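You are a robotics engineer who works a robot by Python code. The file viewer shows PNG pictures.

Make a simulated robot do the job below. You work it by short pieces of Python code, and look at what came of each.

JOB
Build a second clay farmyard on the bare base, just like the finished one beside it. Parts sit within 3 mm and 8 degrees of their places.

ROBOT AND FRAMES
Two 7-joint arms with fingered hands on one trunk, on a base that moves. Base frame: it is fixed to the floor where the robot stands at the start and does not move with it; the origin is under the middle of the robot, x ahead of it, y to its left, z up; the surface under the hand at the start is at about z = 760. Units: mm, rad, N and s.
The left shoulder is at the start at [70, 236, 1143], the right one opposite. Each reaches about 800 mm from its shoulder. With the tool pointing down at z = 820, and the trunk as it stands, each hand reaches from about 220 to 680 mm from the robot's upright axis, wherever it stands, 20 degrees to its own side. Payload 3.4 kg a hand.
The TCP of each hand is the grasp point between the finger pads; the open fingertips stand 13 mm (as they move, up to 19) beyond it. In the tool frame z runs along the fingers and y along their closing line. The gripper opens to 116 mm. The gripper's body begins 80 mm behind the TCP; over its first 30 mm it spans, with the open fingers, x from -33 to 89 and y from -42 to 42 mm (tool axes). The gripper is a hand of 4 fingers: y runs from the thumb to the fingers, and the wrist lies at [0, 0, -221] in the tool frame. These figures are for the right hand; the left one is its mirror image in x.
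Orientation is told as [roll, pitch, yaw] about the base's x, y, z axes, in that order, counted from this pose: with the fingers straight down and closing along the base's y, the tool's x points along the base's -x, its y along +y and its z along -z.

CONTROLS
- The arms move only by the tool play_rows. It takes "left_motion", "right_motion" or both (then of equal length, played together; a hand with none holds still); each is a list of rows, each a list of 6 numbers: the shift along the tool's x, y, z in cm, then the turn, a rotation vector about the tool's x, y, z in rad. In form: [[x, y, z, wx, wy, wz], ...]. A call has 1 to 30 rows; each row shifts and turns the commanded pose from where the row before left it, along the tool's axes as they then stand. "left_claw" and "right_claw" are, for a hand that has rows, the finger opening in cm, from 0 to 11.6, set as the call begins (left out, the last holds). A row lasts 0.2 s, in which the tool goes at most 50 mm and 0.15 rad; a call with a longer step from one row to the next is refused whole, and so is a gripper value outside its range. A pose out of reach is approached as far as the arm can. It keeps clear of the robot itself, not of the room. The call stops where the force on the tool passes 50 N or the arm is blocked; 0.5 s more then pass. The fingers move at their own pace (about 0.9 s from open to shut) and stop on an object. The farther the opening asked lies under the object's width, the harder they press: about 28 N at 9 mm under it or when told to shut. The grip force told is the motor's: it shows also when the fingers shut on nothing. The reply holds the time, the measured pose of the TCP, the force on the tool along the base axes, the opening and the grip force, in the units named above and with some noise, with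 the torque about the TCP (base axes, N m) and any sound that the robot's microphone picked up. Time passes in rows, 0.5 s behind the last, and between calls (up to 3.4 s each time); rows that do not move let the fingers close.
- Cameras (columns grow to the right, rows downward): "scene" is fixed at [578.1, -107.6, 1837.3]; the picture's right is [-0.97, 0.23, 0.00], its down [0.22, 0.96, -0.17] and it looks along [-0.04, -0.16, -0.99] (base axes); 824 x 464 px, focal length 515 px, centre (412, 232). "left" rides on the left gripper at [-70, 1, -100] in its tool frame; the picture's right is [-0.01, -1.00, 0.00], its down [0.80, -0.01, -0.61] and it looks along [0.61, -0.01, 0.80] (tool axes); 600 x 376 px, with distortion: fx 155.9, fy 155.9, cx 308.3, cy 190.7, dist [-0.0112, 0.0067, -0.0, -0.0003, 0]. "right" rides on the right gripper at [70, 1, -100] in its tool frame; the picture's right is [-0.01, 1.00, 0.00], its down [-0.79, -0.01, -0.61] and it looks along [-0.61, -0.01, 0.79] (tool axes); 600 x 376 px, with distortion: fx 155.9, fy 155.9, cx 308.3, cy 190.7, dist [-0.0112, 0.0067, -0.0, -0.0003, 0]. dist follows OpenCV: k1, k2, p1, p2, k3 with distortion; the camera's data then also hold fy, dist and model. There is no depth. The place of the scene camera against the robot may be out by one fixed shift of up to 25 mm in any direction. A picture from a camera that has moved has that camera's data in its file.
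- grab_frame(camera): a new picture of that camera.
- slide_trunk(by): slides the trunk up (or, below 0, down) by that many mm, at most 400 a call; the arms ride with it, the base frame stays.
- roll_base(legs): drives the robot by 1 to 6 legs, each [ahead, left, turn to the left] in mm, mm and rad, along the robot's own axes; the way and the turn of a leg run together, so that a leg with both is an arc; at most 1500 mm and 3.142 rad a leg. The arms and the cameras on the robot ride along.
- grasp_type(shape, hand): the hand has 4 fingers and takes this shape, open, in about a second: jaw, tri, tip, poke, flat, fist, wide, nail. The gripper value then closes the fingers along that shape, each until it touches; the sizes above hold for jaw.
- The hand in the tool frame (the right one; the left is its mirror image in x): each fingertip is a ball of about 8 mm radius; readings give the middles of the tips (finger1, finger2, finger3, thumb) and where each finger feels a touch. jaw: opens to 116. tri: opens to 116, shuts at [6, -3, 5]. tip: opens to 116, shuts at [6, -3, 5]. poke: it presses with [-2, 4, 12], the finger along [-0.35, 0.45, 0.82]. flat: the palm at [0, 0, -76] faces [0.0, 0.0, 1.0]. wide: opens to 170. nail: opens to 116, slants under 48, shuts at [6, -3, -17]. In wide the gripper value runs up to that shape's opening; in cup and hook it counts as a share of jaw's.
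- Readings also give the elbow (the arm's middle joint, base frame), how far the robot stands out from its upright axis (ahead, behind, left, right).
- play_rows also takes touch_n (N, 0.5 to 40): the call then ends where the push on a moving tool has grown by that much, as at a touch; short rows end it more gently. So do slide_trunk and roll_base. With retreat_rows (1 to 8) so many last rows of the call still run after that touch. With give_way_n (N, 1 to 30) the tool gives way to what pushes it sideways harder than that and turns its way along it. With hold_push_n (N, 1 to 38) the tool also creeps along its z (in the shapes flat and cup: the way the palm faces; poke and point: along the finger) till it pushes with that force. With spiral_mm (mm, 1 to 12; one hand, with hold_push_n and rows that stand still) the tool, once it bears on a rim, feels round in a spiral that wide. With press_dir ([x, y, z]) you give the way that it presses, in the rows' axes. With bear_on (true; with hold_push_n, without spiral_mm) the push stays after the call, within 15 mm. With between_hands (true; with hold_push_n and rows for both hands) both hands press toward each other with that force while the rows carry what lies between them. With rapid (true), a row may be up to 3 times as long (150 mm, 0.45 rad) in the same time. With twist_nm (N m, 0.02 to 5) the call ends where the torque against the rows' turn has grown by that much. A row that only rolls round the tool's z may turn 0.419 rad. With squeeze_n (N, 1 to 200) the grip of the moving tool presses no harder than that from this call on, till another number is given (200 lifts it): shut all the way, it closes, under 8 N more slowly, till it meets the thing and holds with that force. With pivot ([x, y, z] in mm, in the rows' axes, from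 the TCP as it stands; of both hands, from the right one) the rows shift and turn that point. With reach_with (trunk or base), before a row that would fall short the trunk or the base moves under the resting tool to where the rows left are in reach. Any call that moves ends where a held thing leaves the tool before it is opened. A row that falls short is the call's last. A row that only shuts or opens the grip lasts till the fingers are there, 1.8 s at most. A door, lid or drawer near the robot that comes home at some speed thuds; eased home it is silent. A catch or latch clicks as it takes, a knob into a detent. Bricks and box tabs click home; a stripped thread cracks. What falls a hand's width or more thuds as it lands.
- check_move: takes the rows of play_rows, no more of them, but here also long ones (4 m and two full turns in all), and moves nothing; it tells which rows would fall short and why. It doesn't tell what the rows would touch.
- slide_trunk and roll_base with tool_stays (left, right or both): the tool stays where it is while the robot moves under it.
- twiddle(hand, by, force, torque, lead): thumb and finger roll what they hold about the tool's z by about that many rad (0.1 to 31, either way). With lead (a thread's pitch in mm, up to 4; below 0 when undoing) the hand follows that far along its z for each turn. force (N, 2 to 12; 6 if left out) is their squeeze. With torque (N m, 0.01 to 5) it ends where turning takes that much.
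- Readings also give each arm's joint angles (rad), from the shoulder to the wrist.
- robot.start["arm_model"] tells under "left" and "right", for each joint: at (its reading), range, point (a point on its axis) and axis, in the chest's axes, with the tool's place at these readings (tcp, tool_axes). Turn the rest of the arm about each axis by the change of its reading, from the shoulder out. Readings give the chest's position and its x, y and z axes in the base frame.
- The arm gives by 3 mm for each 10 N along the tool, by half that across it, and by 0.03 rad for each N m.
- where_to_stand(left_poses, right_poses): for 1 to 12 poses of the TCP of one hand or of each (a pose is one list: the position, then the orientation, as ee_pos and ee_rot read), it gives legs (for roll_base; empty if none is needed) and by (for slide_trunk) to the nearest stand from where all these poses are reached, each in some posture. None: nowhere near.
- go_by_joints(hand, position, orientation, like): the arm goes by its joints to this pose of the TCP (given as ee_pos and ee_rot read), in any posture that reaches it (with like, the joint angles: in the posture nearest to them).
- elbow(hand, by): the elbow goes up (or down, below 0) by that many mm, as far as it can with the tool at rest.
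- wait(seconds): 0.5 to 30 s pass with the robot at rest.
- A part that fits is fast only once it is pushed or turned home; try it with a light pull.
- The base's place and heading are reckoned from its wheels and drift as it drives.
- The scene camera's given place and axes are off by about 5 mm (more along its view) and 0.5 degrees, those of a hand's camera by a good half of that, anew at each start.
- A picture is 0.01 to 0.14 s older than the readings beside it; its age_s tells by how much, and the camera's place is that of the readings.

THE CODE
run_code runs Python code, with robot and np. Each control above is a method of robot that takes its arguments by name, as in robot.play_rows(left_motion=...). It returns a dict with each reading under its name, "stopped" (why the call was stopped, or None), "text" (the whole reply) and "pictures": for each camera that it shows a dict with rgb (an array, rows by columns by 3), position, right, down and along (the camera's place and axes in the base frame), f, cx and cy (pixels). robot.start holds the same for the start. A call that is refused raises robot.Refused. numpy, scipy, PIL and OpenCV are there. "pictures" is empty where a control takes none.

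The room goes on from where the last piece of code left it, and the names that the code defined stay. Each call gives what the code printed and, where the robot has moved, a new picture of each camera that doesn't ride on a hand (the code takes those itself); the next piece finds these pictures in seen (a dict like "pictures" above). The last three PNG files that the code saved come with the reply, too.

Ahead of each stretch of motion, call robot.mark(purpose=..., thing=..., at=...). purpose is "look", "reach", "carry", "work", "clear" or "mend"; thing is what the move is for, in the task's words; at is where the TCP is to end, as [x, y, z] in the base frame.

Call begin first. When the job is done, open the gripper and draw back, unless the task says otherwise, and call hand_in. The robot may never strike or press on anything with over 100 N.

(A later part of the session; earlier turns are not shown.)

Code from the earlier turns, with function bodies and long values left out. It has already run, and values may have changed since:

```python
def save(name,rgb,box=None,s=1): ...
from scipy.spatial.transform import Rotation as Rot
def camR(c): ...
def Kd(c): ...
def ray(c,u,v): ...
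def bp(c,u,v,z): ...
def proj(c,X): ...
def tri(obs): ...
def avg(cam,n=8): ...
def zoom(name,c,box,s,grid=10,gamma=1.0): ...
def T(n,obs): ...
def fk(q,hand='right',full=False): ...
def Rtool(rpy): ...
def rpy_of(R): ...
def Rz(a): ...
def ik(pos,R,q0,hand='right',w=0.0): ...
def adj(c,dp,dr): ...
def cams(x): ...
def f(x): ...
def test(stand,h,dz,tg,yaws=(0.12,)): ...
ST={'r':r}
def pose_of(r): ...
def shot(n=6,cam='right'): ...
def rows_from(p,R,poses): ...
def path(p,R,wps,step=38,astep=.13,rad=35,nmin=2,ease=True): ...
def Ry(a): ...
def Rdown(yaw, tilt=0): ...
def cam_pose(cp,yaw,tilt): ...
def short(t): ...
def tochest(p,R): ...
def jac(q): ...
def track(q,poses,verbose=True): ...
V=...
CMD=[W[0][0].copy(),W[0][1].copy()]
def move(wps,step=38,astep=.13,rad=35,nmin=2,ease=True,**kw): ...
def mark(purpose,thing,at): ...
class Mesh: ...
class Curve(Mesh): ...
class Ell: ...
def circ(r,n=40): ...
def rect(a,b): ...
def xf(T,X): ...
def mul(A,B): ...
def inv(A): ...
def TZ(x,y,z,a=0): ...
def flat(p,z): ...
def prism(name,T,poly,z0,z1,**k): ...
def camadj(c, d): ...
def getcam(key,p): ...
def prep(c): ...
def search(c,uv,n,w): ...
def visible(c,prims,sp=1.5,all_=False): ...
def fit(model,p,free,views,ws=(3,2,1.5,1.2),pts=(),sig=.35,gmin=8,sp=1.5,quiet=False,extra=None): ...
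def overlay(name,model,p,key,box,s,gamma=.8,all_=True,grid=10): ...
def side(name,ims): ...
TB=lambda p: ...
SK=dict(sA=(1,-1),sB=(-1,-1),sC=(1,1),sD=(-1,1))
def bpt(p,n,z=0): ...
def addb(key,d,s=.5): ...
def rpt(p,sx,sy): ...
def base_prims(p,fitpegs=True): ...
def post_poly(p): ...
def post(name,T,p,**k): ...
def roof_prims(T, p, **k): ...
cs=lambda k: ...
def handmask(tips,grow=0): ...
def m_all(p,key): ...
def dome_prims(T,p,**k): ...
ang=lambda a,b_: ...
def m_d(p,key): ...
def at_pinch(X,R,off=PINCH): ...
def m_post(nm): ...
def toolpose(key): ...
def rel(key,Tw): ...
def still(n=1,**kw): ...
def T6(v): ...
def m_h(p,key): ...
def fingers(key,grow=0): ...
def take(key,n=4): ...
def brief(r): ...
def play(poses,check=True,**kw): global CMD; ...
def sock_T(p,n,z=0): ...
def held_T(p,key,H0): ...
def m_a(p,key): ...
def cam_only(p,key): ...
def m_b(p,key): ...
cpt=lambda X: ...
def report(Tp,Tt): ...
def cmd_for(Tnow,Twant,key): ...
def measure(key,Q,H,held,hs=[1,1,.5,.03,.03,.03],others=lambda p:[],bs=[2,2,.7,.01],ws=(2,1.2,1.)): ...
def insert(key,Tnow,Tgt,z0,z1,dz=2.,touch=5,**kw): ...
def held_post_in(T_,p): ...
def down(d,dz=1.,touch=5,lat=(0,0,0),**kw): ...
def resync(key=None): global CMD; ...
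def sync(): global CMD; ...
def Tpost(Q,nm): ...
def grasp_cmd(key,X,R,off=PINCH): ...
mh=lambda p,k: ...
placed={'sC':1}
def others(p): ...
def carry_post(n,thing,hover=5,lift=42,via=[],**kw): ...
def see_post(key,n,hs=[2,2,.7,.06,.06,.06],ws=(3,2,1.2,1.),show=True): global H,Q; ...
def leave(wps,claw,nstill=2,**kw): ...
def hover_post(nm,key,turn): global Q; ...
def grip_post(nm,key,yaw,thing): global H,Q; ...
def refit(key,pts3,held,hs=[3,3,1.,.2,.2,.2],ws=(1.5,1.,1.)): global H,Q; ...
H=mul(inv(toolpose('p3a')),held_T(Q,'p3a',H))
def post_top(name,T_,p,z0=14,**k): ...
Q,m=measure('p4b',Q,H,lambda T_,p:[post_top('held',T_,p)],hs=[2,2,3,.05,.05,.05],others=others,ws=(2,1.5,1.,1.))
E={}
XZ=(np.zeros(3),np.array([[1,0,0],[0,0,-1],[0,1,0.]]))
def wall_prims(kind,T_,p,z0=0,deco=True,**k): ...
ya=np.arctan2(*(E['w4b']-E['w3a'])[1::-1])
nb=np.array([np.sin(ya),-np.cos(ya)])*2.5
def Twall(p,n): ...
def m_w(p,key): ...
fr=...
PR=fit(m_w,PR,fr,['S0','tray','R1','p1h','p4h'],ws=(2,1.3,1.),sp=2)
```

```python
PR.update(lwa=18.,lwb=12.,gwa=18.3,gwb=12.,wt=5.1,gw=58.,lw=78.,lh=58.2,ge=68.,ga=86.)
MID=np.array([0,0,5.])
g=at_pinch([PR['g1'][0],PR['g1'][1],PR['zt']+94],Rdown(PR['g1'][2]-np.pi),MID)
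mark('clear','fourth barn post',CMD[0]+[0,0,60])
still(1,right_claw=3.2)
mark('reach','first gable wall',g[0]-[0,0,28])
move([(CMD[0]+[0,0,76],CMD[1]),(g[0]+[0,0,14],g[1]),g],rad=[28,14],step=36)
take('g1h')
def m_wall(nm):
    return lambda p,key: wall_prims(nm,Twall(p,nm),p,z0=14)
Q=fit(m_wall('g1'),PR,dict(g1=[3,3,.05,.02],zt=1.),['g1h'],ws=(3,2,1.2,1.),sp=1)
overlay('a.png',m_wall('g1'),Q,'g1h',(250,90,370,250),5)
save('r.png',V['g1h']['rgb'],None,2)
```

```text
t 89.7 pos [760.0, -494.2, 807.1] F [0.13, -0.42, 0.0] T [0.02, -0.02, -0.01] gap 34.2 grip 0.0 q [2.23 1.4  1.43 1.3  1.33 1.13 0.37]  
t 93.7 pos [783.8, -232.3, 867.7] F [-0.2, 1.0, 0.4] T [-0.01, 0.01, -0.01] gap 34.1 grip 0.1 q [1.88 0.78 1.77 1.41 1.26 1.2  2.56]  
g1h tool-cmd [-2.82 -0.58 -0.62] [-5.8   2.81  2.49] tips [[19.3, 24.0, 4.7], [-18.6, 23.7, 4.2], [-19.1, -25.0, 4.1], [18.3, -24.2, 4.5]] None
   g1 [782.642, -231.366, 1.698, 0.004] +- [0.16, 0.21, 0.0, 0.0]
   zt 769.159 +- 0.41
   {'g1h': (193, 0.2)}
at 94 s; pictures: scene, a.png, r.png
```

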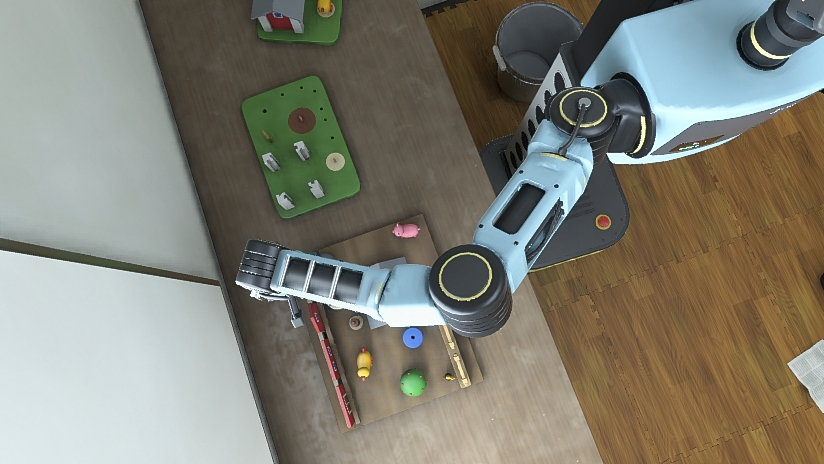

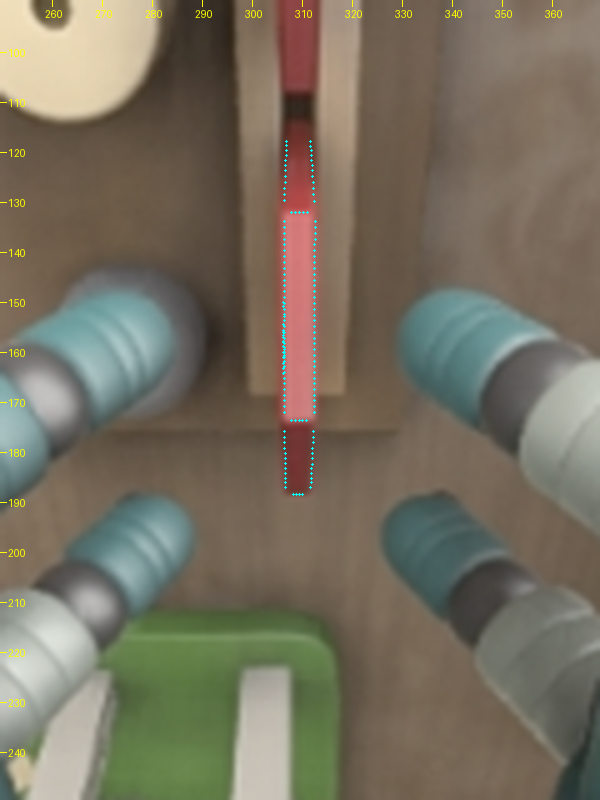

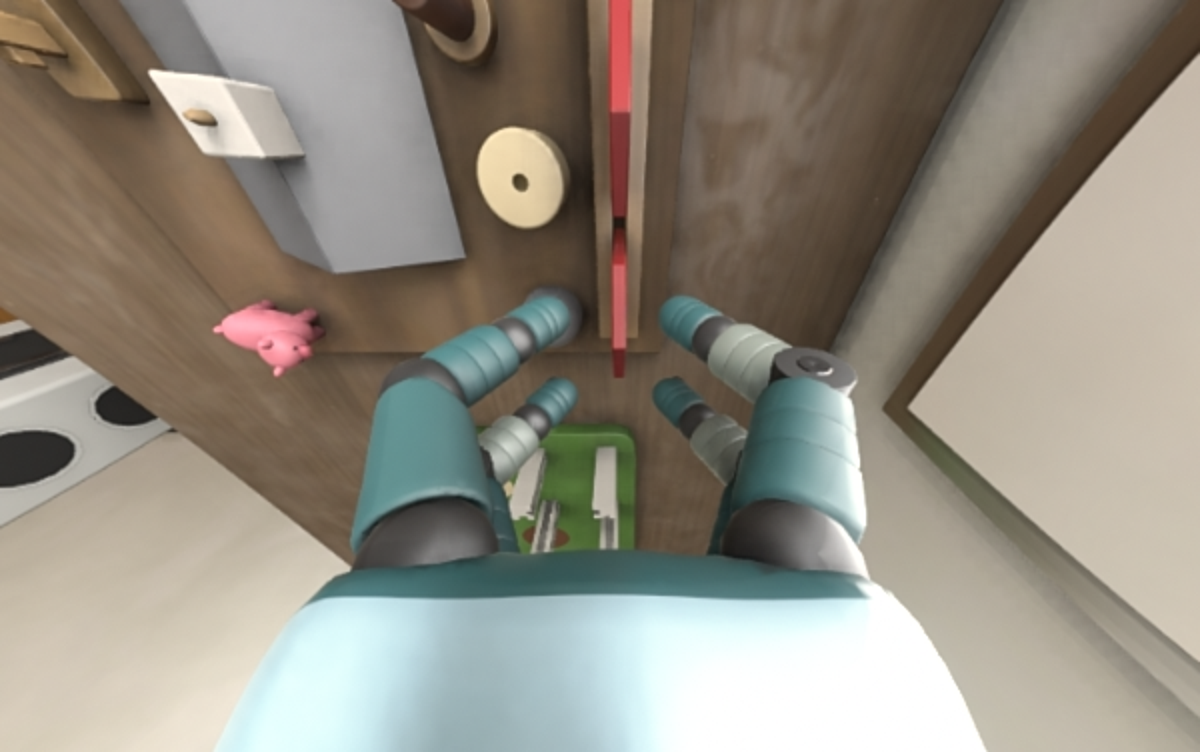

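```python
def grip_wall(nm,key,yaw,h,thing,sq=8):
    global Q,H
    Tw=Twall(Q,nm); g=grasp_cmd(key,xf(Tw,[0,0,h]),Rdown(yaw),np.array([0,0,5.])); mark('reach',thing,g[0])
    move([(g[0]+[0,0,14],g[1]),g],step=14,rad=6,right_claw=2.0)
    still(6,right_claw=0,squeeze_n=sq)
    k2=nm+'g'; take(k2)
    H=mul(inv((g[0]+toolpose(key)[0]-V[key]['cmd'][0],toolpose(k2)[1])),Tw); Q['hh']=np.zeros(6)
    mh=lambda p,k:wall_prims(nm,held_T(p,k,H),p,z0=14)
    Q=fit(mh,Q,dict(hh=[1.5,1.5,1,.03,.02,.03]),[k2],ws=(3,2,1.5,1.),sp=1)
    overlay('b.png',mh,Q,k2,(265,90,355,230),5)
    H=mul(inv(toolpose(k2)),held_T(Q,k2,H)); Q['hh']=np.zeros(6); print(H[0])
grip_wall('g1','g1h',Q['g1'][2]-np.pi,66.5,'first gable wall')
```

```text
t 95.1 pos [785.5, -229.9, 840.7] F [-0.1, -0.4, -1.1] T [0.0, -0.03, -0.01] gap 19.9 grip 0.1 q [1.84 0.81 1.85 1.37 1.28 1.15 2.57]  
t 97.1 pos [785.6, -229.9, 840.5] F [0.15, -0.05, -0.03] T [0.0, -0.06, 0.0] gap 2.6 grip 7.8 q [1.84 0.81 1.85 1.37 1.28 1.15 2.57]  
g1g tool-cmd [-2.04 -0.12 -1.78] [-3.22  4.35  2.73] tips [[18.7, 10.2, 4.2], [-18.7, 8.3, 4.4], [-18.5, -9.7, 4.4], [19.2, -7.9, 3.9]] [[19.2, 4.3, 4.0], [-18.3, 3.5, 4.2], [-19.7, -3.5, 4.5], [18.6, -1.4, 3.7]]
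   hh [0.111, 0.823, -1.193, 0.008, -0.0, 0.034] +- [0.21, 0.02, 0.34, 0.0, 0.01, 0.0]
   {'g1g': (246, 0.23)}
[-0.06 -0.53 70.3 ]
at 97 s; pictures: scene, b.png
```

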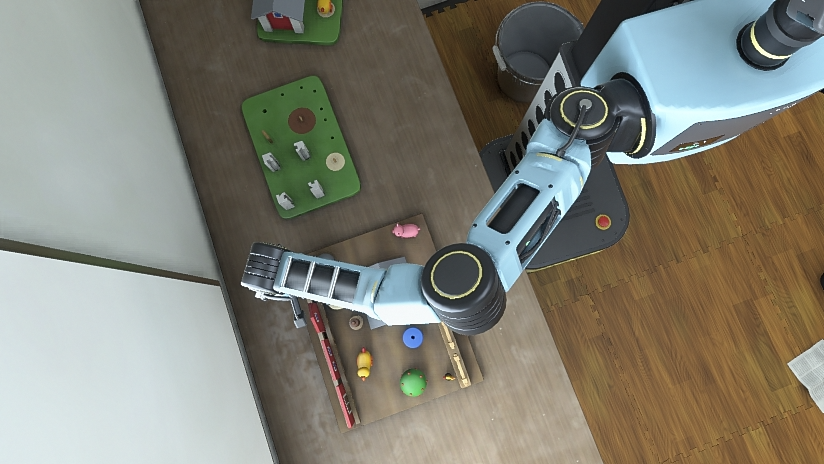

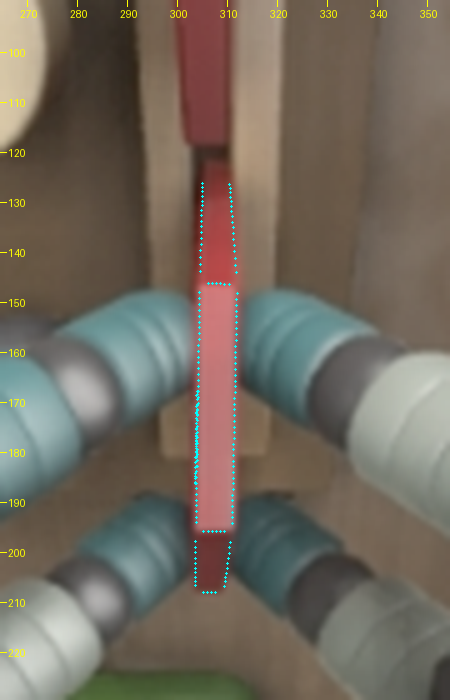

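```python
WT=dict(g1=(0,-44,np.pi),g2=(0,44,0),w3=(34,0,-np.pi/2),w4=(-34,0,np.pi/2))
def wall_T(p,n,z=0): x,y,a=WT[n]; return mul(TB(p),TZ(x,y,z,a))
for n in SK: PR['q'+n]=np.array([0,0,-9.5,0,0,0.])
def placed_T(p,n):
    v=p['q'+n]; return mul(sock_T(p,n),(np.array(v[:3]),Rot.from_rotvec(v[3:]).as_matrix()))
wplaced=[]
def barn(p,fitposts=True):
    return [post_top('pl'+n,placed_T(p,n),p,z0=12,fit=fitposts) for n in SK]+sum([wall_prims(n,wall_T(p,n),p,fit=False,deco=False) for n in wplaced],[])
def carry_wall(nm,thing,zc=846,via=[],hover=63.5):
    tgt=mul(wall_T(PR,nm,hover),inv(H)); mark('carry',thing,tgt[0]); top=CMD[0][2]+zc-PR['zt']
    move([(np.r_[CMD[0][:2],top],CMD[1])]+via+[(np.r_[tgt[0][:2],top],tgt[1]),tgt],rad=[25]+[40]*len(via)+[8],step=30)
sync()
carry_wall('g1','first gable wall',zc=850)
take('g1a')
Q=dict(PR); Q['hh']=np.zeros(6)
mw=lambda p,k,f=True:base_prims(p)+barn(p,f)+wall_prims('g1',held_T(p,k,H),p,fit=f)
Q=fit(lambda p,k:mw(p,k,False),Q,dict(B=[3,3,2,.02]),['g1a'],ws=(3,1.5,1.),sp=1)
overlay('a.png',mw,Q,'g1a',(220,40,460,230),6)
```

```text
sync [-0.42  0.06 -0.07]
t 101.1 pos [775.8, -490.8, 907.8] F [-0.6, 0.8, -1.4] T [-0.01, 0.01, 0.02] gap 3.1 grip 7.9 q [2.3  1.28 1.14 1.31 1.31 1.37 0.42]  
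g1a tool-cmd [0.67 0.49 0.58] [-2.72  1.03  0.21] tips [[18.7, 10.2, 4.2], [-18.7, 8.3, 4.4], [-18.5, -9.7, 4.4], [19.2, -7.9, 3.9]] [[19.2, 3.3, 4.2], [-18.1, 2.8, 4.0], [-18.6, -4.0, 4.2], [18.9, -1.8, 4.4]]
   B [769.343, -449.03, 773.807, 0.154] +- [0.04, 0.04, 0.09, 0.0]
   {'g1a': (494, 0.26)}
at 101 s; pictures: scene, a.png
```

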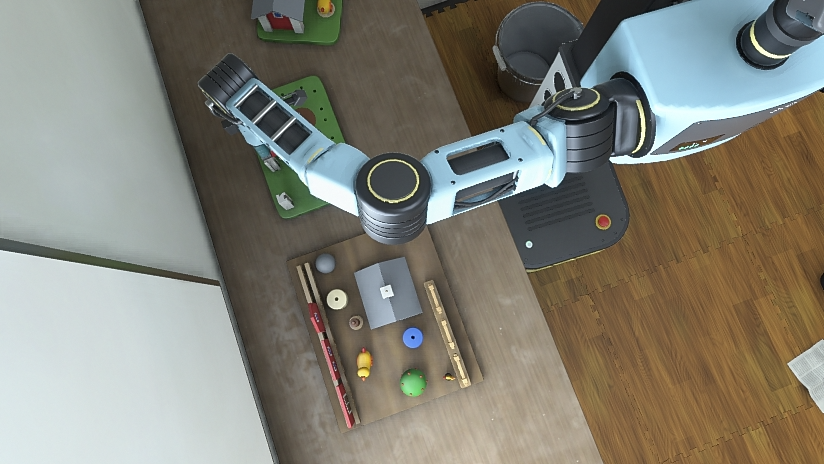

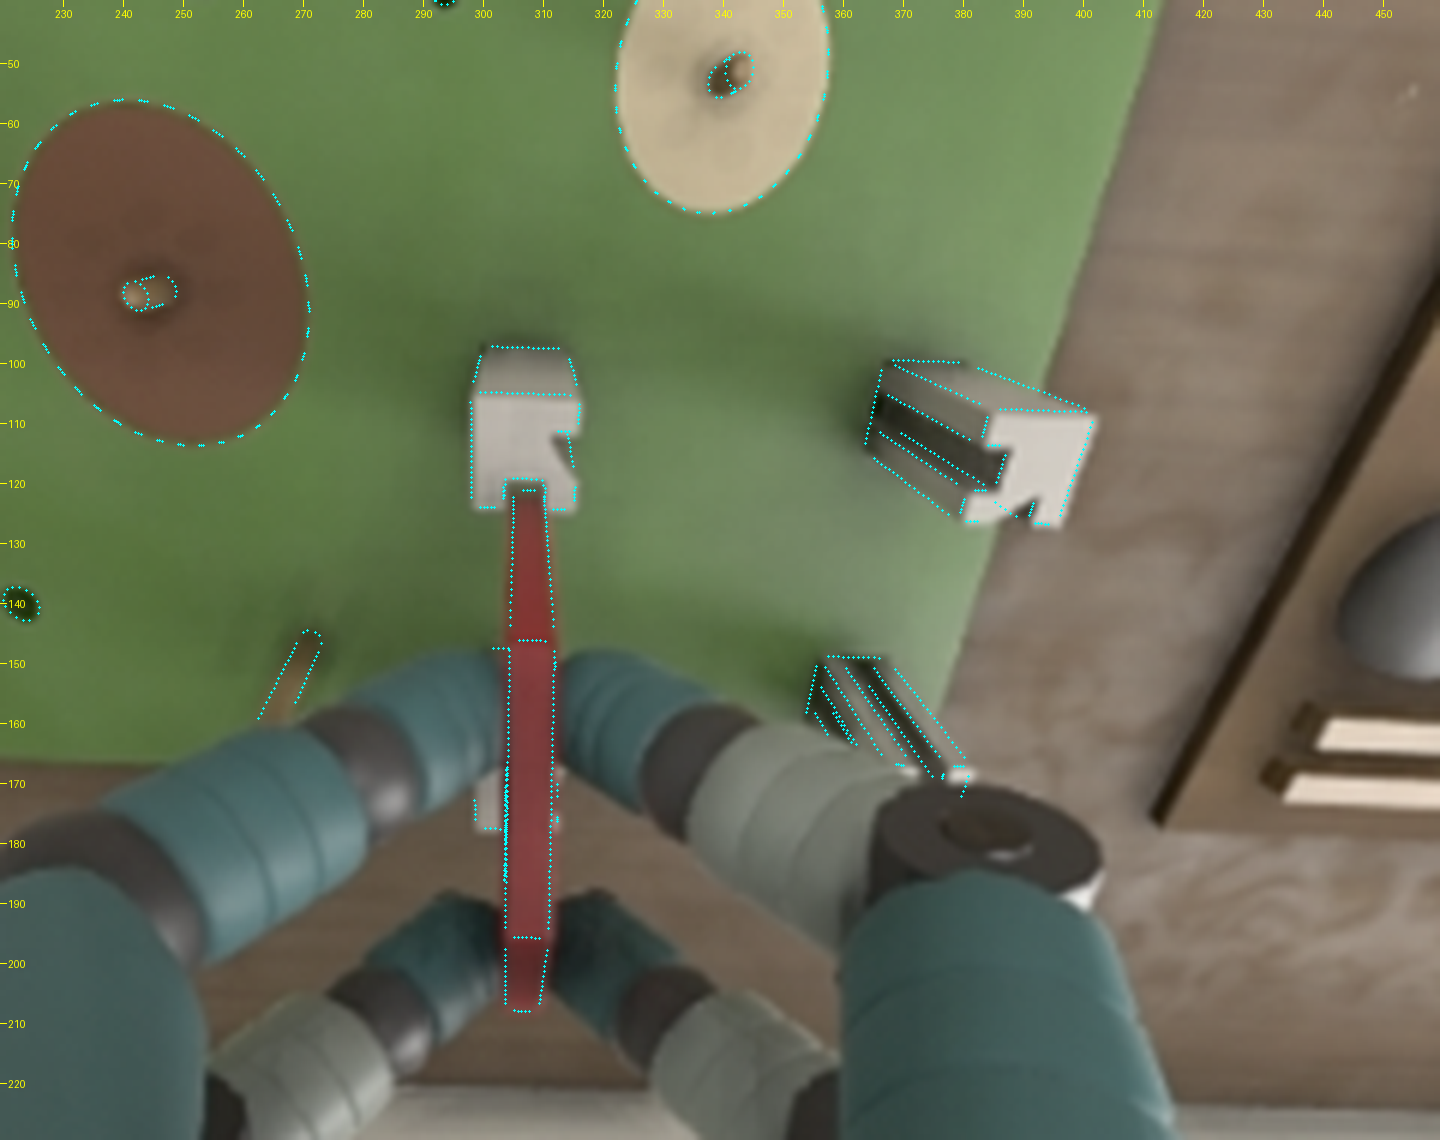

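```python
def see_wall(key,nm,posts,hs=[1,1,.7,.02,.015,.02],ws=(1.5,1.,1.),box=(270,85,350,215),z0=0):
    global Q,H
    Q['hh']=np.zeros(6); Q['d_'+key]=np.zeros(6)
    mw=lambda p,k,f=True:base_prims(p)+barn(p,f)+wall_prims(nm,held_T(p,k,H),p,fit=f,z0=z0)
    Q=fit(lambda p,k:mw(p,k,False),Q,dict(B=[3,3,2,.02]),[key],ws=(3,1.5,1.),sp=1,quiet=True)
    Q=fit(mw,Q,dict(B=[1,1,1,.01],hh=hs,**{'q'+n:[.6,.6,.4,.005,.005,.02] for n in posts}),[key],ws=ws,sp=1,gmin=5)
    side('a.png',[zoom(None,V[key],box,7,gamma=.7),overlay(None,mw,Q,key,box,7,gamma=.7)])
    H=mul(inv(toolpose(key)),held_T(Q,key,H)); Q['hh']=np.zeros(6)
    D=report(held_T(Q,key,H),wall_T(Q,nm))
    for n in WP[nm]:
        print('   top of',n,'in wall frame',xf(inv(wall_T(Q,nm)),xf(placed_T(Q,n),[0,0,68])))
    return D
WP=dict(g1=('sA','sB'),g2=('sC','sD'),w3=('sA','sC'),w4=('sB','sD'))
D=see_wall('g1a','g1',SK)
```

```text
B [769.349, -449.029, 773.797, 0.154] +- [0.04, 0.04, 0.08, 0.0]
   hh [-0.157, 0.072, -0.402, 0.016, 0.0, 0.02] +- [0.22, 0.03, 0.32, 0.0, 0.0, 0.0]
   qsA [0.196, -0.531, -9.284, 0.002, 0.001, 0.0] +- [0.32, 0.4, 0.38, 0.0, 0.0, 0.02]
   qsB [0.477, 0.005, -9.641, -0.005, 0.002, -0.007] +- [0.28, 0.19, 0.36, 0.0, 0.0, 0.01]
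   qsC [-0.47, -0.712, -9.394, 0.002, -0.001, -0.007] +- [0.3, 0.28, 0.36, 0.0, 0.0, 0.01]
   qsD [-0.924, 0.584, -10.01, -0.002, -0.003, -0.008] +- [0.29, 0.17, 0.33, 0.0, 0.0, 0.01]
   {'g1a': (1239, 0.24)}
part in target frame: pos [-0.08  0.41 63.99] rot deg [ 1.08 -0.08 -1.11]
   top of sA in wall frame [-34.68  -0.27  58.72]
   top of sB in wall frame [33.4  -0.33 58.36]
at 101 s; pictures: a.png
```

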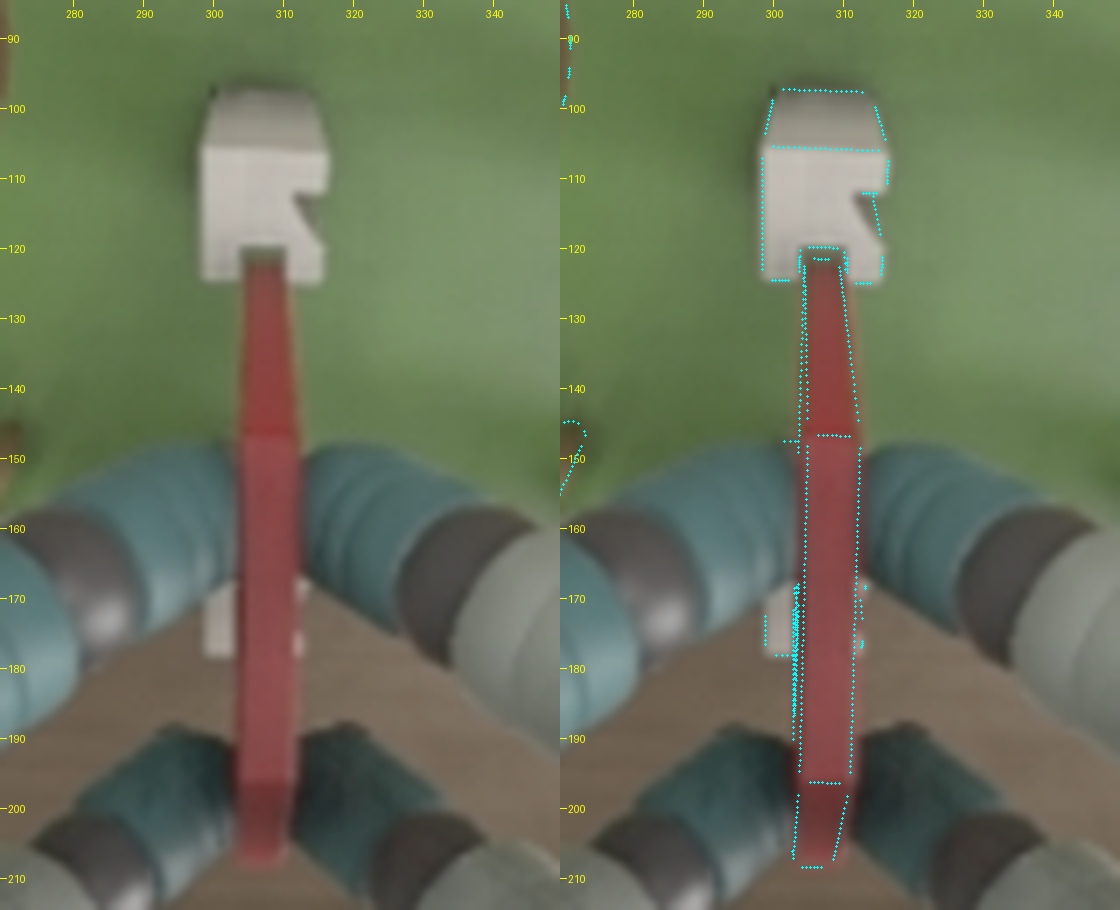

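```python
def slide_wall(key,nm,thing,touch=3.5):
    c=np.mean([xf(inv(wall_T(Q,nm)),xf(placed_T(Q,n),[0,0,68])) for n in WP[nm]],0)
    Tg=mul(wall_T(Q,nm),TZ(.8*c[0],.8*c[1],0)); g=cmd_for(held_T(Q,key,H),mul(Tg,TZ(0,0,61.5)),key)
    zs=[61.5,61.5,60,58.5,57,55,52]+list(np.arange(47,6,-5.))+[4,2,0,-1.5,-3,-4.5]
    mark('work',thing,g[0]-[0,0,61.5])
    r=play([(g[0]+[0,0,z-61.5],g[1]) for z in zs],touch_n=touch)
    if r['stopped']: sync()
slide_wall('g1a','g1','first gable wall')
take('g1b'); D=see_wall('g1b','g1',SK,z0=60,box=(265,100,355,220))
```

```text
t 105.8 pos [776.9, -492.0, 845.7] F [-0.1, 1.3, -0.4] T [-0.01, 0.04, 0.05] gap 2.6 grip 8.6 q [2.34 1.37 1.26 1.26 1.3  1.22 0.41] STOPPED stopped in row 21 (right hand): the force on the tool changed by as much as was asked; the commanded pose now lies on the row's line, as far along as the tool got {'stopped in row 21 (right hand)': "the force on the tool changed by as much as was asked; the commanded pose now lies on the row's line, as far along as the tool got"}
   sync [0.39 0.65 5.97]
g1b tool-cmd [-0.99 -1.15  1.26] [-7.18 -1.48 -1.97] tips [[19.1, 9.1, 3.7], [-18.7, 8.3, 4.4], [-18.5, -9.7, 4.4], [19.2, -7.9, 3.9]] [[18.9, 3.6, 3.6], [-17.5, 2.6, 3.9], [-18.6, -3.4, 4.5], [17.8, -1.2, 4.9]]
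   B [767.656, -449.454, 774.638, 0.155] +- [0.0241, 0.0242, 0.0419, 0.0002]
   hh [0.258, -0.422, -0.174, -0.002, -0.001, -0.037] +- [0.23, 0.04, 0.35, 0.0, 0.01, 0.0]
   qsA [0.317, -1.526, -9.59, 0.004, 0.006, -0.016] +- [0.21, 0.37, 0.33, 0.0, 0.0, 0.01]
   qsB [0.748, -0.106, -9.806, 0.003, 0.001, -0.007] +- [0.24, 0.14, 0.27, 0.0, 0.0, 0.0]
   qsC [0.125, -1.255, -9.395, 0.003, 0.0, -0.006] +- [0.47, 0.5, 0.4, 0.0, 0.0, 0.02]
   qsD [-1.892, 0.944, -10.752, -0.002, -0.005, -0.001] +- [0.25, 0.12, 0.2, 0.0, 0.0, 0.0]
   {'g1b': (1425, 0.25)}
part in target frame: pos [-0.8   0.3   1.51] rot deg [0.13 0.22 1.91]
   top of sA in wall frame [-35.79  -0.76  58.41]
   top of sB in wall frame [33.17  0.32 58.19]
at 106 s; pictures: scene, a.png
```

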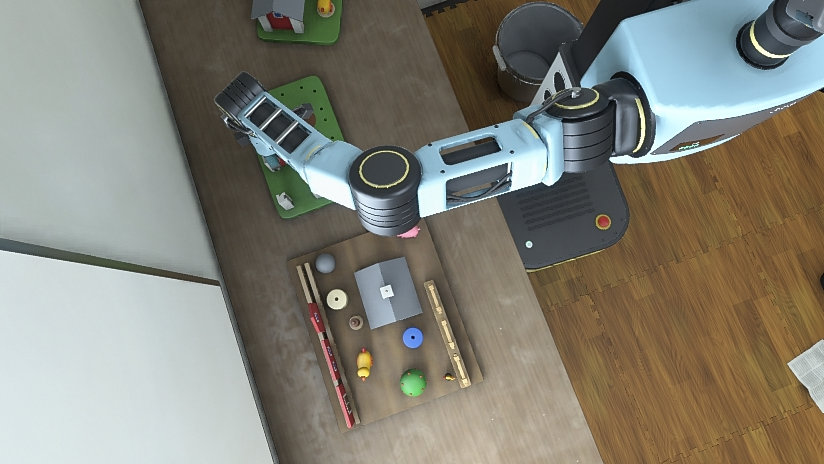

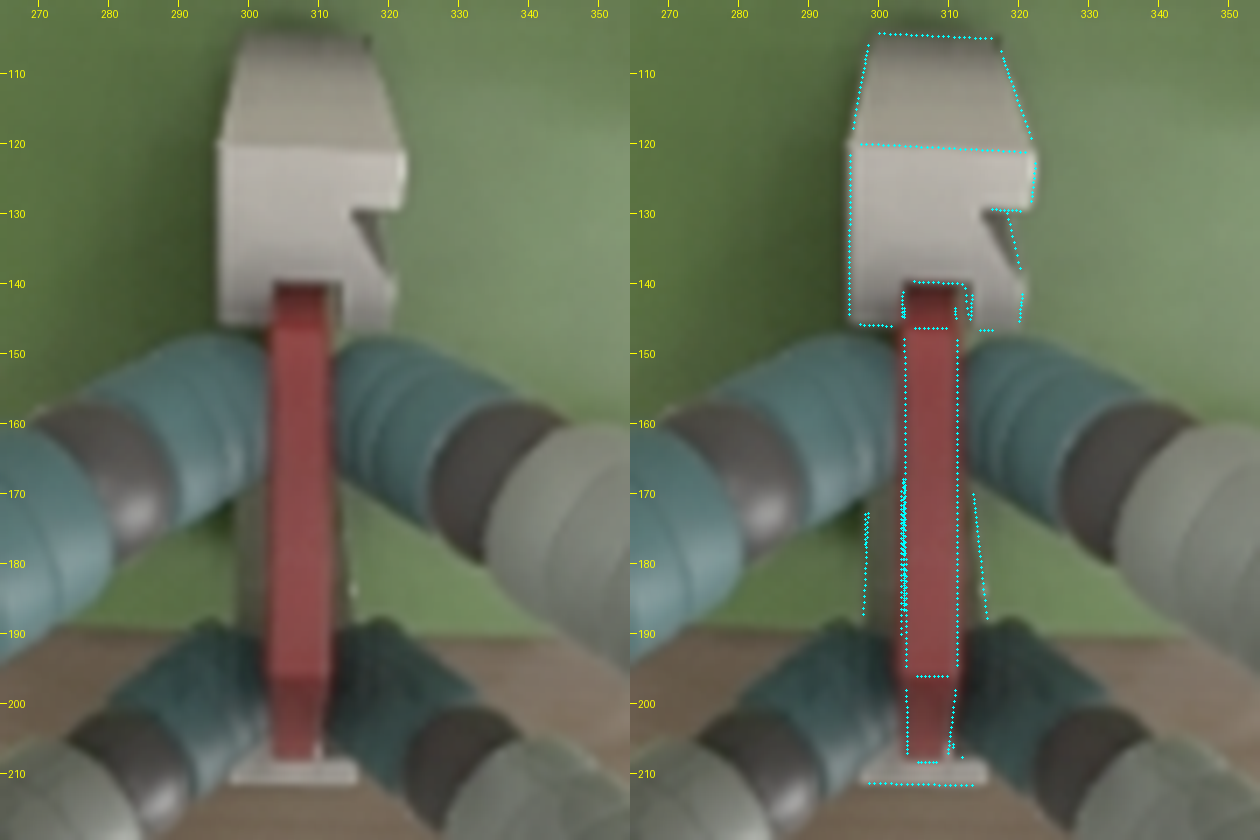

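```python
wplaced.append('g1')
for n in SK: PR['q'+n]=np.r_[np.clip(Q['q'+n][:2],-1,1)*.8,-9.7,0,0,0]
def hover_wall(nm,key,yaw,h,prev,thing,up=46,via=[]):
    global Q
    g=at_pinch([PR[nm][0],PR[nm][1],PR['zt']+h],Rdown(yaw),MID)
    mark('clear',prev,CMD[0]+[0,0,up])
    still(1,right_claw=2.2)
    mark('reach',thing,g[0]-[0,0,26])
    z=max(CMD[0][2]+up,g[0][2]+12)
    move([(np.r_[CMD[0][:2],z],CMD[1])]+via+[(np.r_[g[0][:2],z],g[1]),g],rad=[18]+[50]*len(via)+[14],step=38)
    take(key)
    Q=fit(m_wall(nm),PR,{nm:[3,3,.02,.01],'zt':1.},[key],ws=(3,2,1.2,1.),sp=1)
    overlay('a.png',m_wall(nm),Q,key,(260,70,360,240),5)
hover_wall('g2','g2h',PR['g2'][2],94,'first gable wall','second gable wall')
```

```text
t 106.8 pos [776.3, -492.1, 845.0] F [0.25, 0.1, 0.11] T [-0.03, 0.0, 0.03] gap 22.9 grip 0.1 q [2.34 1.37 1.26 1.26 1.3  1.22 0.41]  
t 110.4 pos [774.0, -156.2, 867.3] F [-0.4, 0.5, -0.2] T [-0.01, -0.01, -0.01] gap 23.3 grip 0.0 q [ 2.14  0.72  1.93  1.35  0.9   1.02 -0.28]  
g2h tool-cmd [-2.62 -0.51 -1.  ] [-4.23 -1.08 -0.61] tips [[18.9, 19.1, 3.9], [-19.0, 18.8, 3.8], [-18.9, -18.4, 3.5], [18.5, -19.0, 4.3]] None
   g2 [774.626, -158.719, 1.683, -0.01] +- [0.13, 0.33, 0.0, 0.0]
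   zt 771.302 +- 0.55
   {'g2h': (205, 0.22)}
at 110 s; pictures: scene, a.png
```

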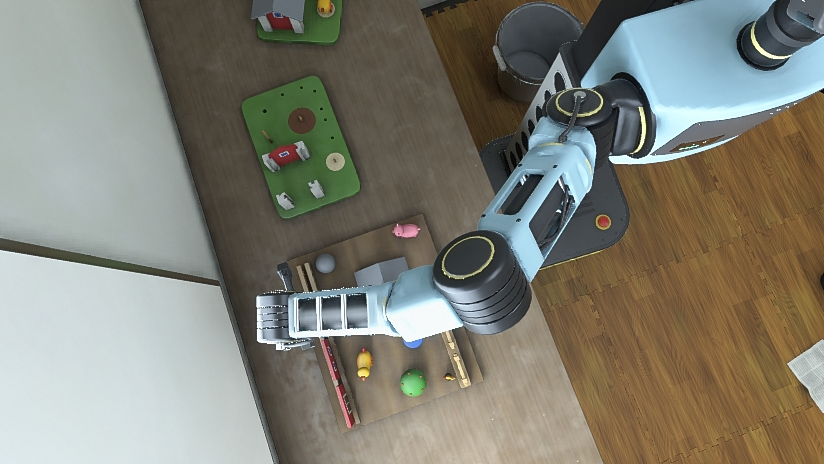

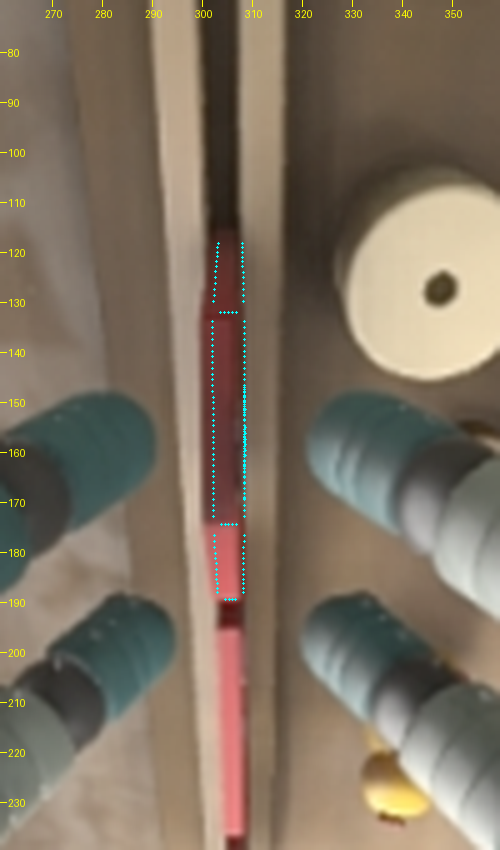

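```python
Q=fit(m_wall('g2'),PR,{'g2':[3,3,.02,.01],'zt':.3},['g2h'],ws=(2,1.2,1.),sp=1)
grip_wall('g2','g2h',Q['g2'][2],66,'second gable wall')
assert all(ST['r']['right_touch'])
sync()
carry_wall('g2','second gable wall',zc=846)
take('g2a'); Q=dict(PR); D=see_wall('g2a','g2',SK)
```

```text
g2 [771.872, -157.569, 1.694, 0.042] +- [0.14, 0.17, 0.0, 0.0]
   zt 769.468 +- 0.26
   {'g2h': (232, 0.6)}
t 111.7 pos [776.1, -156.8, 840.9] F [0.6, -0.1, 0.3] T [0.0, 0.01, 0.0] gap 19.2 grip 0.0 q [ 2.08  0.78  2.    1.31  0.91  0.97 -0.27]  
t 114.1 pos [775.8, -156.6, 840.8] F [-0.26, 0.16, 0.15] T [0.0, 0.03, 0.01] gap 0.6 grip 7.3 q [ 2.08  0.78  2.    1.31  0.91  0.97 -0.27]  
g2g tool-cmd [-1.04 -0.19 -1.74] [-7.37 -1.97 -0.67] tips [[19.0, 9.9, 5.0], [-18.7, 9.4, 4.0], [-19.0, -8.0, 4.8], [19.0, -6.9, 4.8]] [[19.3, 4.3, 5.2], [-18.0, 3.2, 3.4], [-18.9, -3.0, 3.8], [18.1, -2.2, 5.3]]
   hh [3.196, 1.037, -5.031, 0.022, 0.007, -0.01] +- [0.45, 0.03, 0.53, 0.0, 0.0, 0.0]
   {'g2g': (255, 0.33)}
[ 3.43  2.54 66.09]
   sync [-0.65 -0.08 -1.26]
t 117.9 pos [767.0, -406.9, 904.4] F [-1.7, -0.1, 0.7] T [0.02, 0.0, 0.04] gap 1.2 grip 7.9 q [2.22 1.   1.39 1.53 1.19 1.19 0.57]  
g2a tool-cmd [ 2.02 -1.89  2.56] [-5.69 -3.21  6.59] tips [[19.0, 9.9, 5.0], [-18.7, 9.4, 4.0], [-19.0, -8.0, 4.8], [19.2, -6.8, 4.6]] [[19.0, 4.0, 4.9], [-17.7, 4.1, 3.3], [-18.8, -3.3, 3.8], [18.5, -2.5, 4.0]]
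   B [768.888, -449.475, 774.61, 0.156] +- [0.04, 0.05, 0.08, 0.0]
   hh [0.808, -0.13, -1.075, 0.003, 0.003, -0.003] +- [0.29, 0.03, 0.36, 0.0, 0.0, 0.0]
   qsA [-0.366, -1.015, -9.543, 0.002, -0.002, -0.006] +- [0.27, 0.32, 0.36, 0.0, 0.0, 0.01]
   qsB [0.599, -1.019, -10.198, 0.001, 0.0, 0.003] +- [0.13, 0.29, 0.33, 0.0, 0.0, 0.0]
   qsC [-0.212, -0.599, -9.618, -0.001, -0.001, -0.004] +- [0.37, 0.32, 0.38, 0.0, 0.0, 0.02]
   qsD [0.108, 0.451, -9.59, -0.002, -0.002, 0.003] +- [0.2, 0.28, 0.36, 0.0, 0.0, 0.01]
   {'g2a': (1249, 0.26)}
part in target frame: pos [ 0.68 -1.72 65.76] rot deg [-0.53  0.04  0.48]
   top of sC in wall frame [34.3   0.5  58.38]
   top of sD in wall frame [-33.39   0.04  58.41]
at 118 s; pictures: scene, b.png, a.png
```

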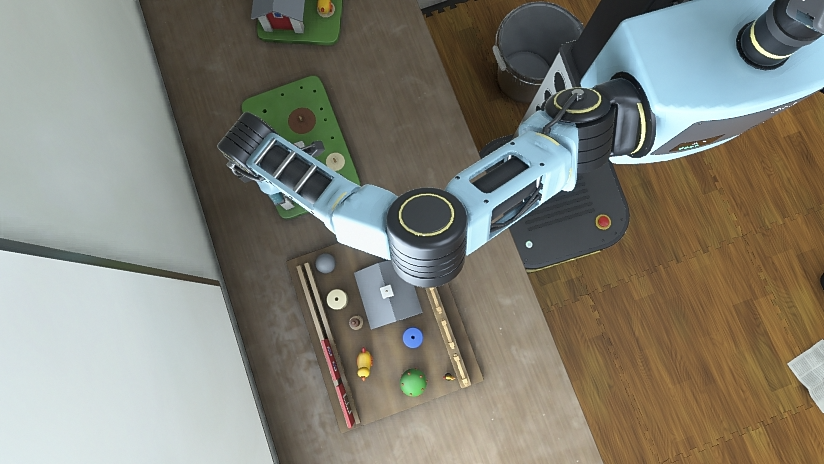

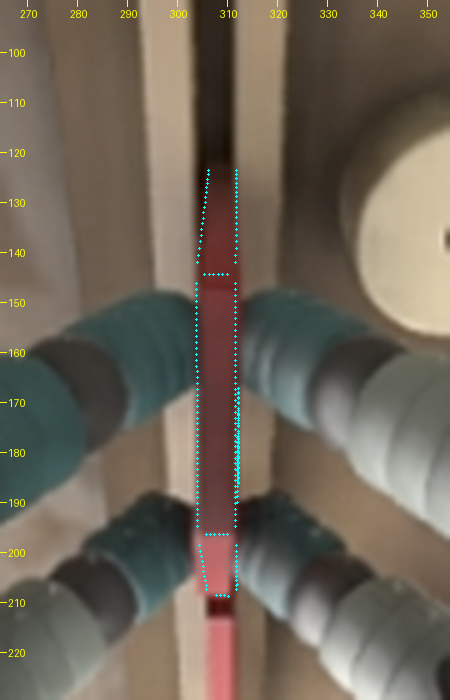

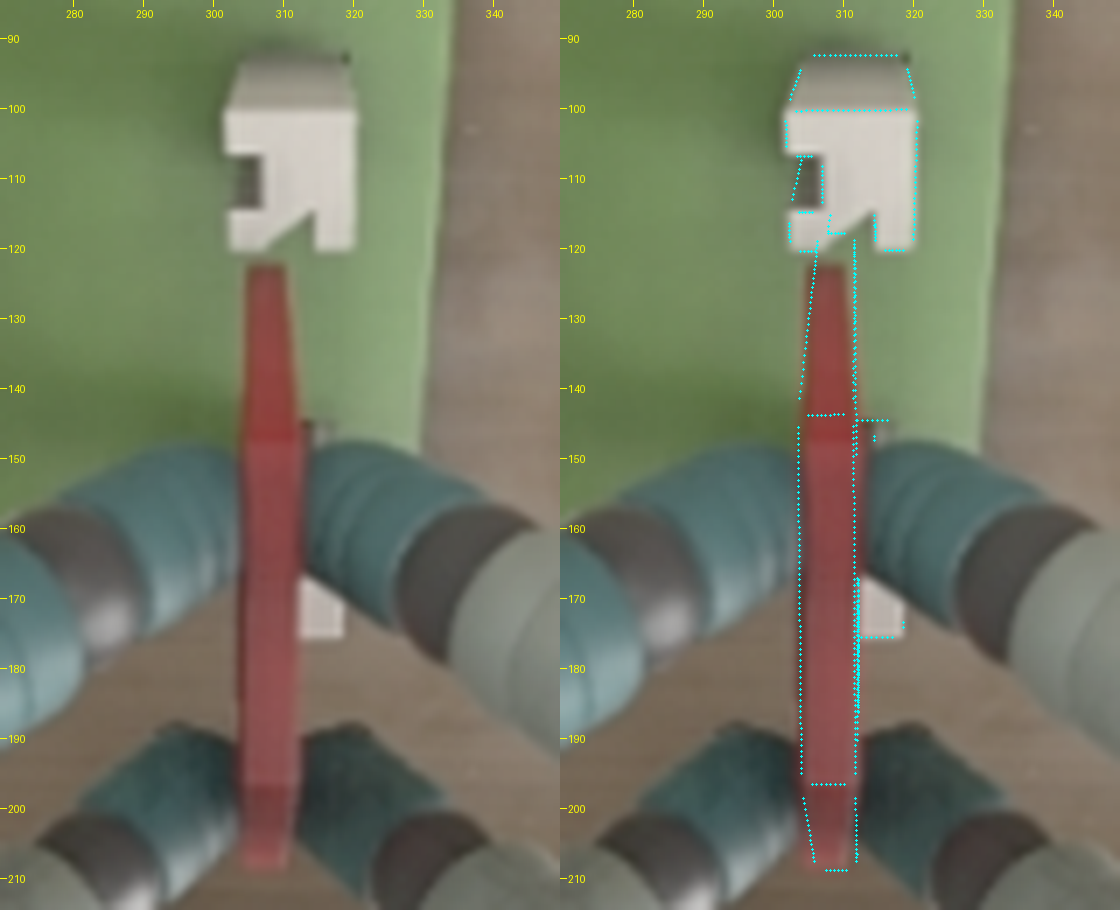

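```python
def wall_pts(key,nm,uvs,hs=[4,3,4,.04,.02,.04]):
    global Q,H
    s=np.sign((H[1].T@[1,0,0])[0])
    X=[[s*29,0,0],[s*29,0,68],[0,0,86],[-s*29,0,68]] if nm[0]=='g' else [[s*39,0,0],[s*39,0,58.2],[-s*39,0,58.2]]
    pts=[((lambda p,X=x:xf(held_T(p,key,H),X)),key,np.array(uv,float),.3) for x,uv in zip(X,uvs) if uv is not None]
    Q['hh']=np.zeros(6); Q=fit(lambda p,k:[],Q,dict(hh=hs),[],ws=(1,1),pts=pts)
    H=mul(inv(toolpose(key)),held_T(Q,key,H)); Q['hh']=np.zeros(6); print('H',H[0],np.degrees(Rot.from_matrix(H[1]@np.diag([s,-s,-1])).as_rotvec()))
wall_pts('g2a','g2',[(307.5,122.3),(308,147.3),(307.7,196.3),(307.3,208.7)])
report(held_T(Q,'g2a',H),wall_T(Q,'g2'))
D=see_wall('g2a','g2',('sC','sD'),hs=[.5,.5,.5,.005,.005,.005],ws=(1.,1.))
```

```text
hh [-4.648, -0.394, 5.502, 0.027, -0.014, 0.031] +- [0.33, 0.13, 0.54, 0.0, 0.0, 0.01]
   {'pts': (4, 0.05)}
H [-1.08 -0.21 70.39] [ 0.57 -0.4   1.07]
part in target frame: pos [ 6.19 -4.36 60.53] rot deg [-2.06 -0.76 -1.3 ]
   B [768.885, -449.47, 774.615, 0.156] +- [0.03, 0.04, 0.07, 0.0]
   hh [0.082, 0.364, -0.378, 0.008, 0.002, 0.002] +- [0.18, 0.03, 0.25, 0.0, 0.0, 0.0]
   qsC [-0.259, -0.689, -9.641, -0.001, -0.002, -0.003] +- [0.37, 0.29, 0.38, 0.0, 0.0, 0.02]
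   qsD [0.238, 0.32, -9.518, -0.004, -0.004, 0.003] +- [0.2, 0.28, 0.35, 0.0, 0.0, 0.01]
   {'g2a': (1161, 0.24)}
part in target frame: pos [ 5.98 -4.55 60.87] rot deg [-2.51 -0.65 -1.43]
   top of sC in wall frame [34.37  0.62 58.36]
   top of sD in wall frame [-33.39   0.04  58.48]
at 118 s; pictures: a.png
```

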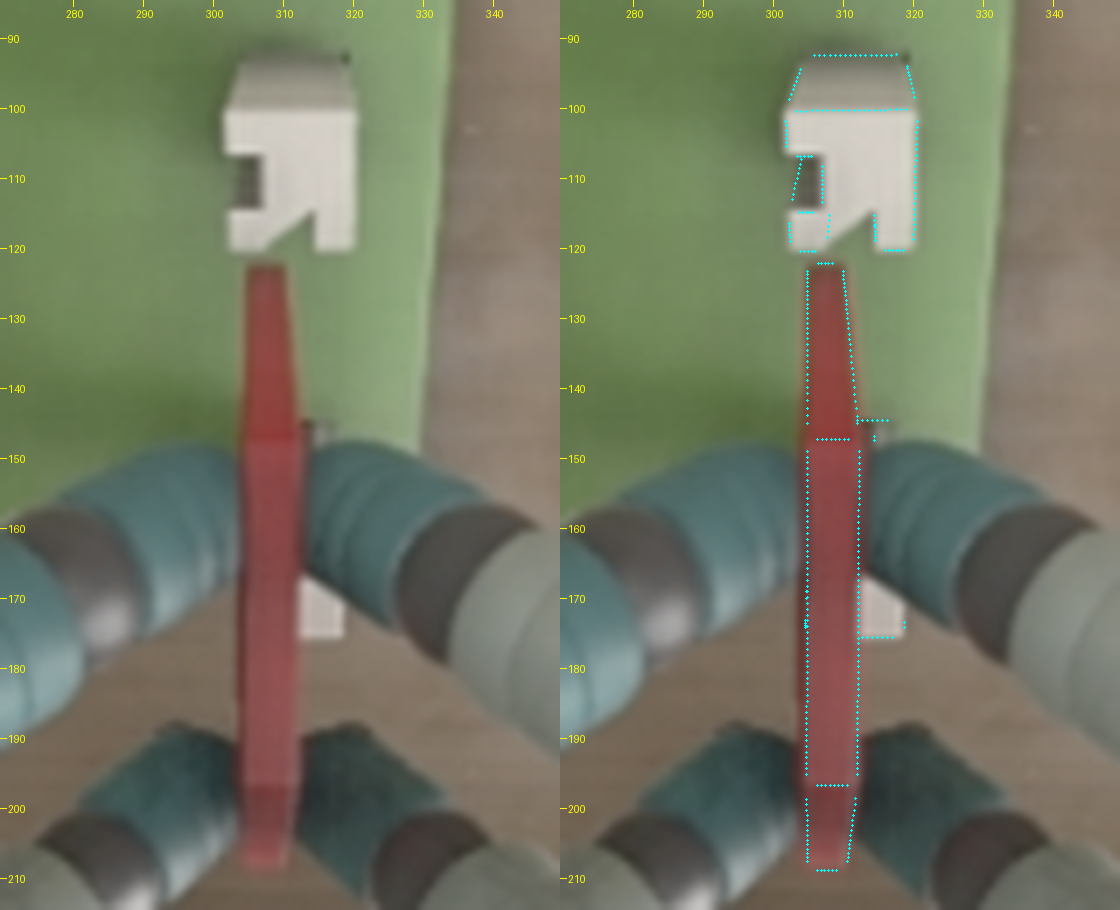

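```python
g=cmd_for(held_T(Q,'g2a',H),mul(wall_T(Q,'g2'),TZ(.4,.3,62.5)),'g2a'); move([g],step=6,astep=.05,nmin=3)
take('g2b'); D=see_wall('g2b','g2',('sC','sD'),hs=[.3,.3,.3,.004,.004,.004],ws=(1.,1.))
if np.abs(D[0][:2]).max()<2 and D[0][2]>59.5:
    slide_wall('g2b','g2','second gable wall')
    take('g2c'); D=see_wall('g2c','g2',('sC','sD'),z0=60,hs=[.3,.3,.5,.004,.004,.004],ws=(1.,1.),box=(265,100,355,220))
```

```text
t 119.3 pos [760.4, -404.6, 906.0] F [0.4, -0.9, 1.5] T [-0.03, -0.05, -0.01] gap 1.9 grip 8.0 q [2.24 1.01 1.37 1.53 1.2  1.23 0.54]  
g2b tool-cmd [-0.77 -1.39  0.42] [-9.08 -1.2  -1.72] tips [[19.5, 8.9, 4.4], [-18.7, 9.4, 4.0], [-19.0, -8.0, 4.8], [18.8, -8.5, 4.1]] [[18.7, 3.1, 3.6], [-18.3, 3.0, 4.6], [-19.9, -3.2, 3.8], [18.9, -2.5, 5.0]]
   B [767.508, -449.956, 772.883, 0.154] +- [0.03, 0.04, 0.07, 0.0]
   hh [0.011, -0.317, -0.236, 0.012, 0.0, -0.008] +- [0.14, 0.03, 0.2, 0.0, 0.0, 0.0]
   qsC [0.024, -1.386, -9.781, 0.002, -0.0, -0.013] +- [0.46, 0.32, 0.39, 0.0, 0.0, 0.02]
   qsD [0.056, 0.369, -9.976, -0.005, -0.0, 0.017] +- [0.2, 0.29, 0.37, 0.0, 0.0, 0.01]
   {'g2b': (1170, 0.25)}
part in target frame: pos [-1.19  0.36 62.44] rot deg [-0.89  0.15  0.07]
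   top of sC in wall frame [33.98  1.5  58.22]
   top of sD in wall frame [-33.31  -0.02  58.02]
t 120.9 pos [762.9, -405.2, 905.1] F [0.5, -0.9, 3.8] T [-0.05, -0.09, 0.0] gap 1.9 grip 8.4 q [2.25 1.02 1.36 1.52 1.21 1.24 0.53] STOPPED stopped in row 5 (right hand): the force on the tool changed by as much as was asked; the commanded pose now lies on the row's line, as far along as the tool got {'stopped in row 5 (right hand)': "the force on the tool changed by as much as was asked; the commanded pose now lies on the row's line, as far along as the tool got"}
   sync [ 0.71  0.19 66.75]
g2c tool-cmd [-0.64 -1.99  0.15] [-9.82 -6.25  0.06] tips [[19.5, 8.9, 4.4], [-18.7, 9.4, 4.0], [-19.0, -8.0, 4.8], [18.8, -8.5, 4.1]] [[18.9, 3.7, 4.1], [-17.8, 2.9, 3.8], [-18.9, -2.6, 5.5], [18.7, -2.1, 5.2]]
   B [768.027, -449.929, 773.894, 0.155] +- [0.03, 0.04, 0.07, 0.0]
   hh [-0.243, 0.374, 0.203, 0.009, -0.004, -0.002] +- [0.19, 0.05, 0.27, 0.0, 0.0, 0.0]
   qsC [0.063, -1.498, -9.715, 0.004, 0.0, -0.03] +- [0.45, 0.26, 0.38, 0.0, 0.0, 0.02]
   qsD [0.319, 0.481, -10.112, -0.005, 0.005, -0.002] +- [0.19, 0.28, 0.36, 0.0, 0.0, 0.01]
   {'g2c': (1140, 0.25)}
part in target frame: pos [ 1.4  -0.15 60.88] rot deg [-0.6  -0.52  0.15]
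   top of sC in wall frame [33.93  1.74 58.28]
   top of sD in wall frame [-33.18  -0.69  57.89]
at 121 s; pictures: scene, a.png
```

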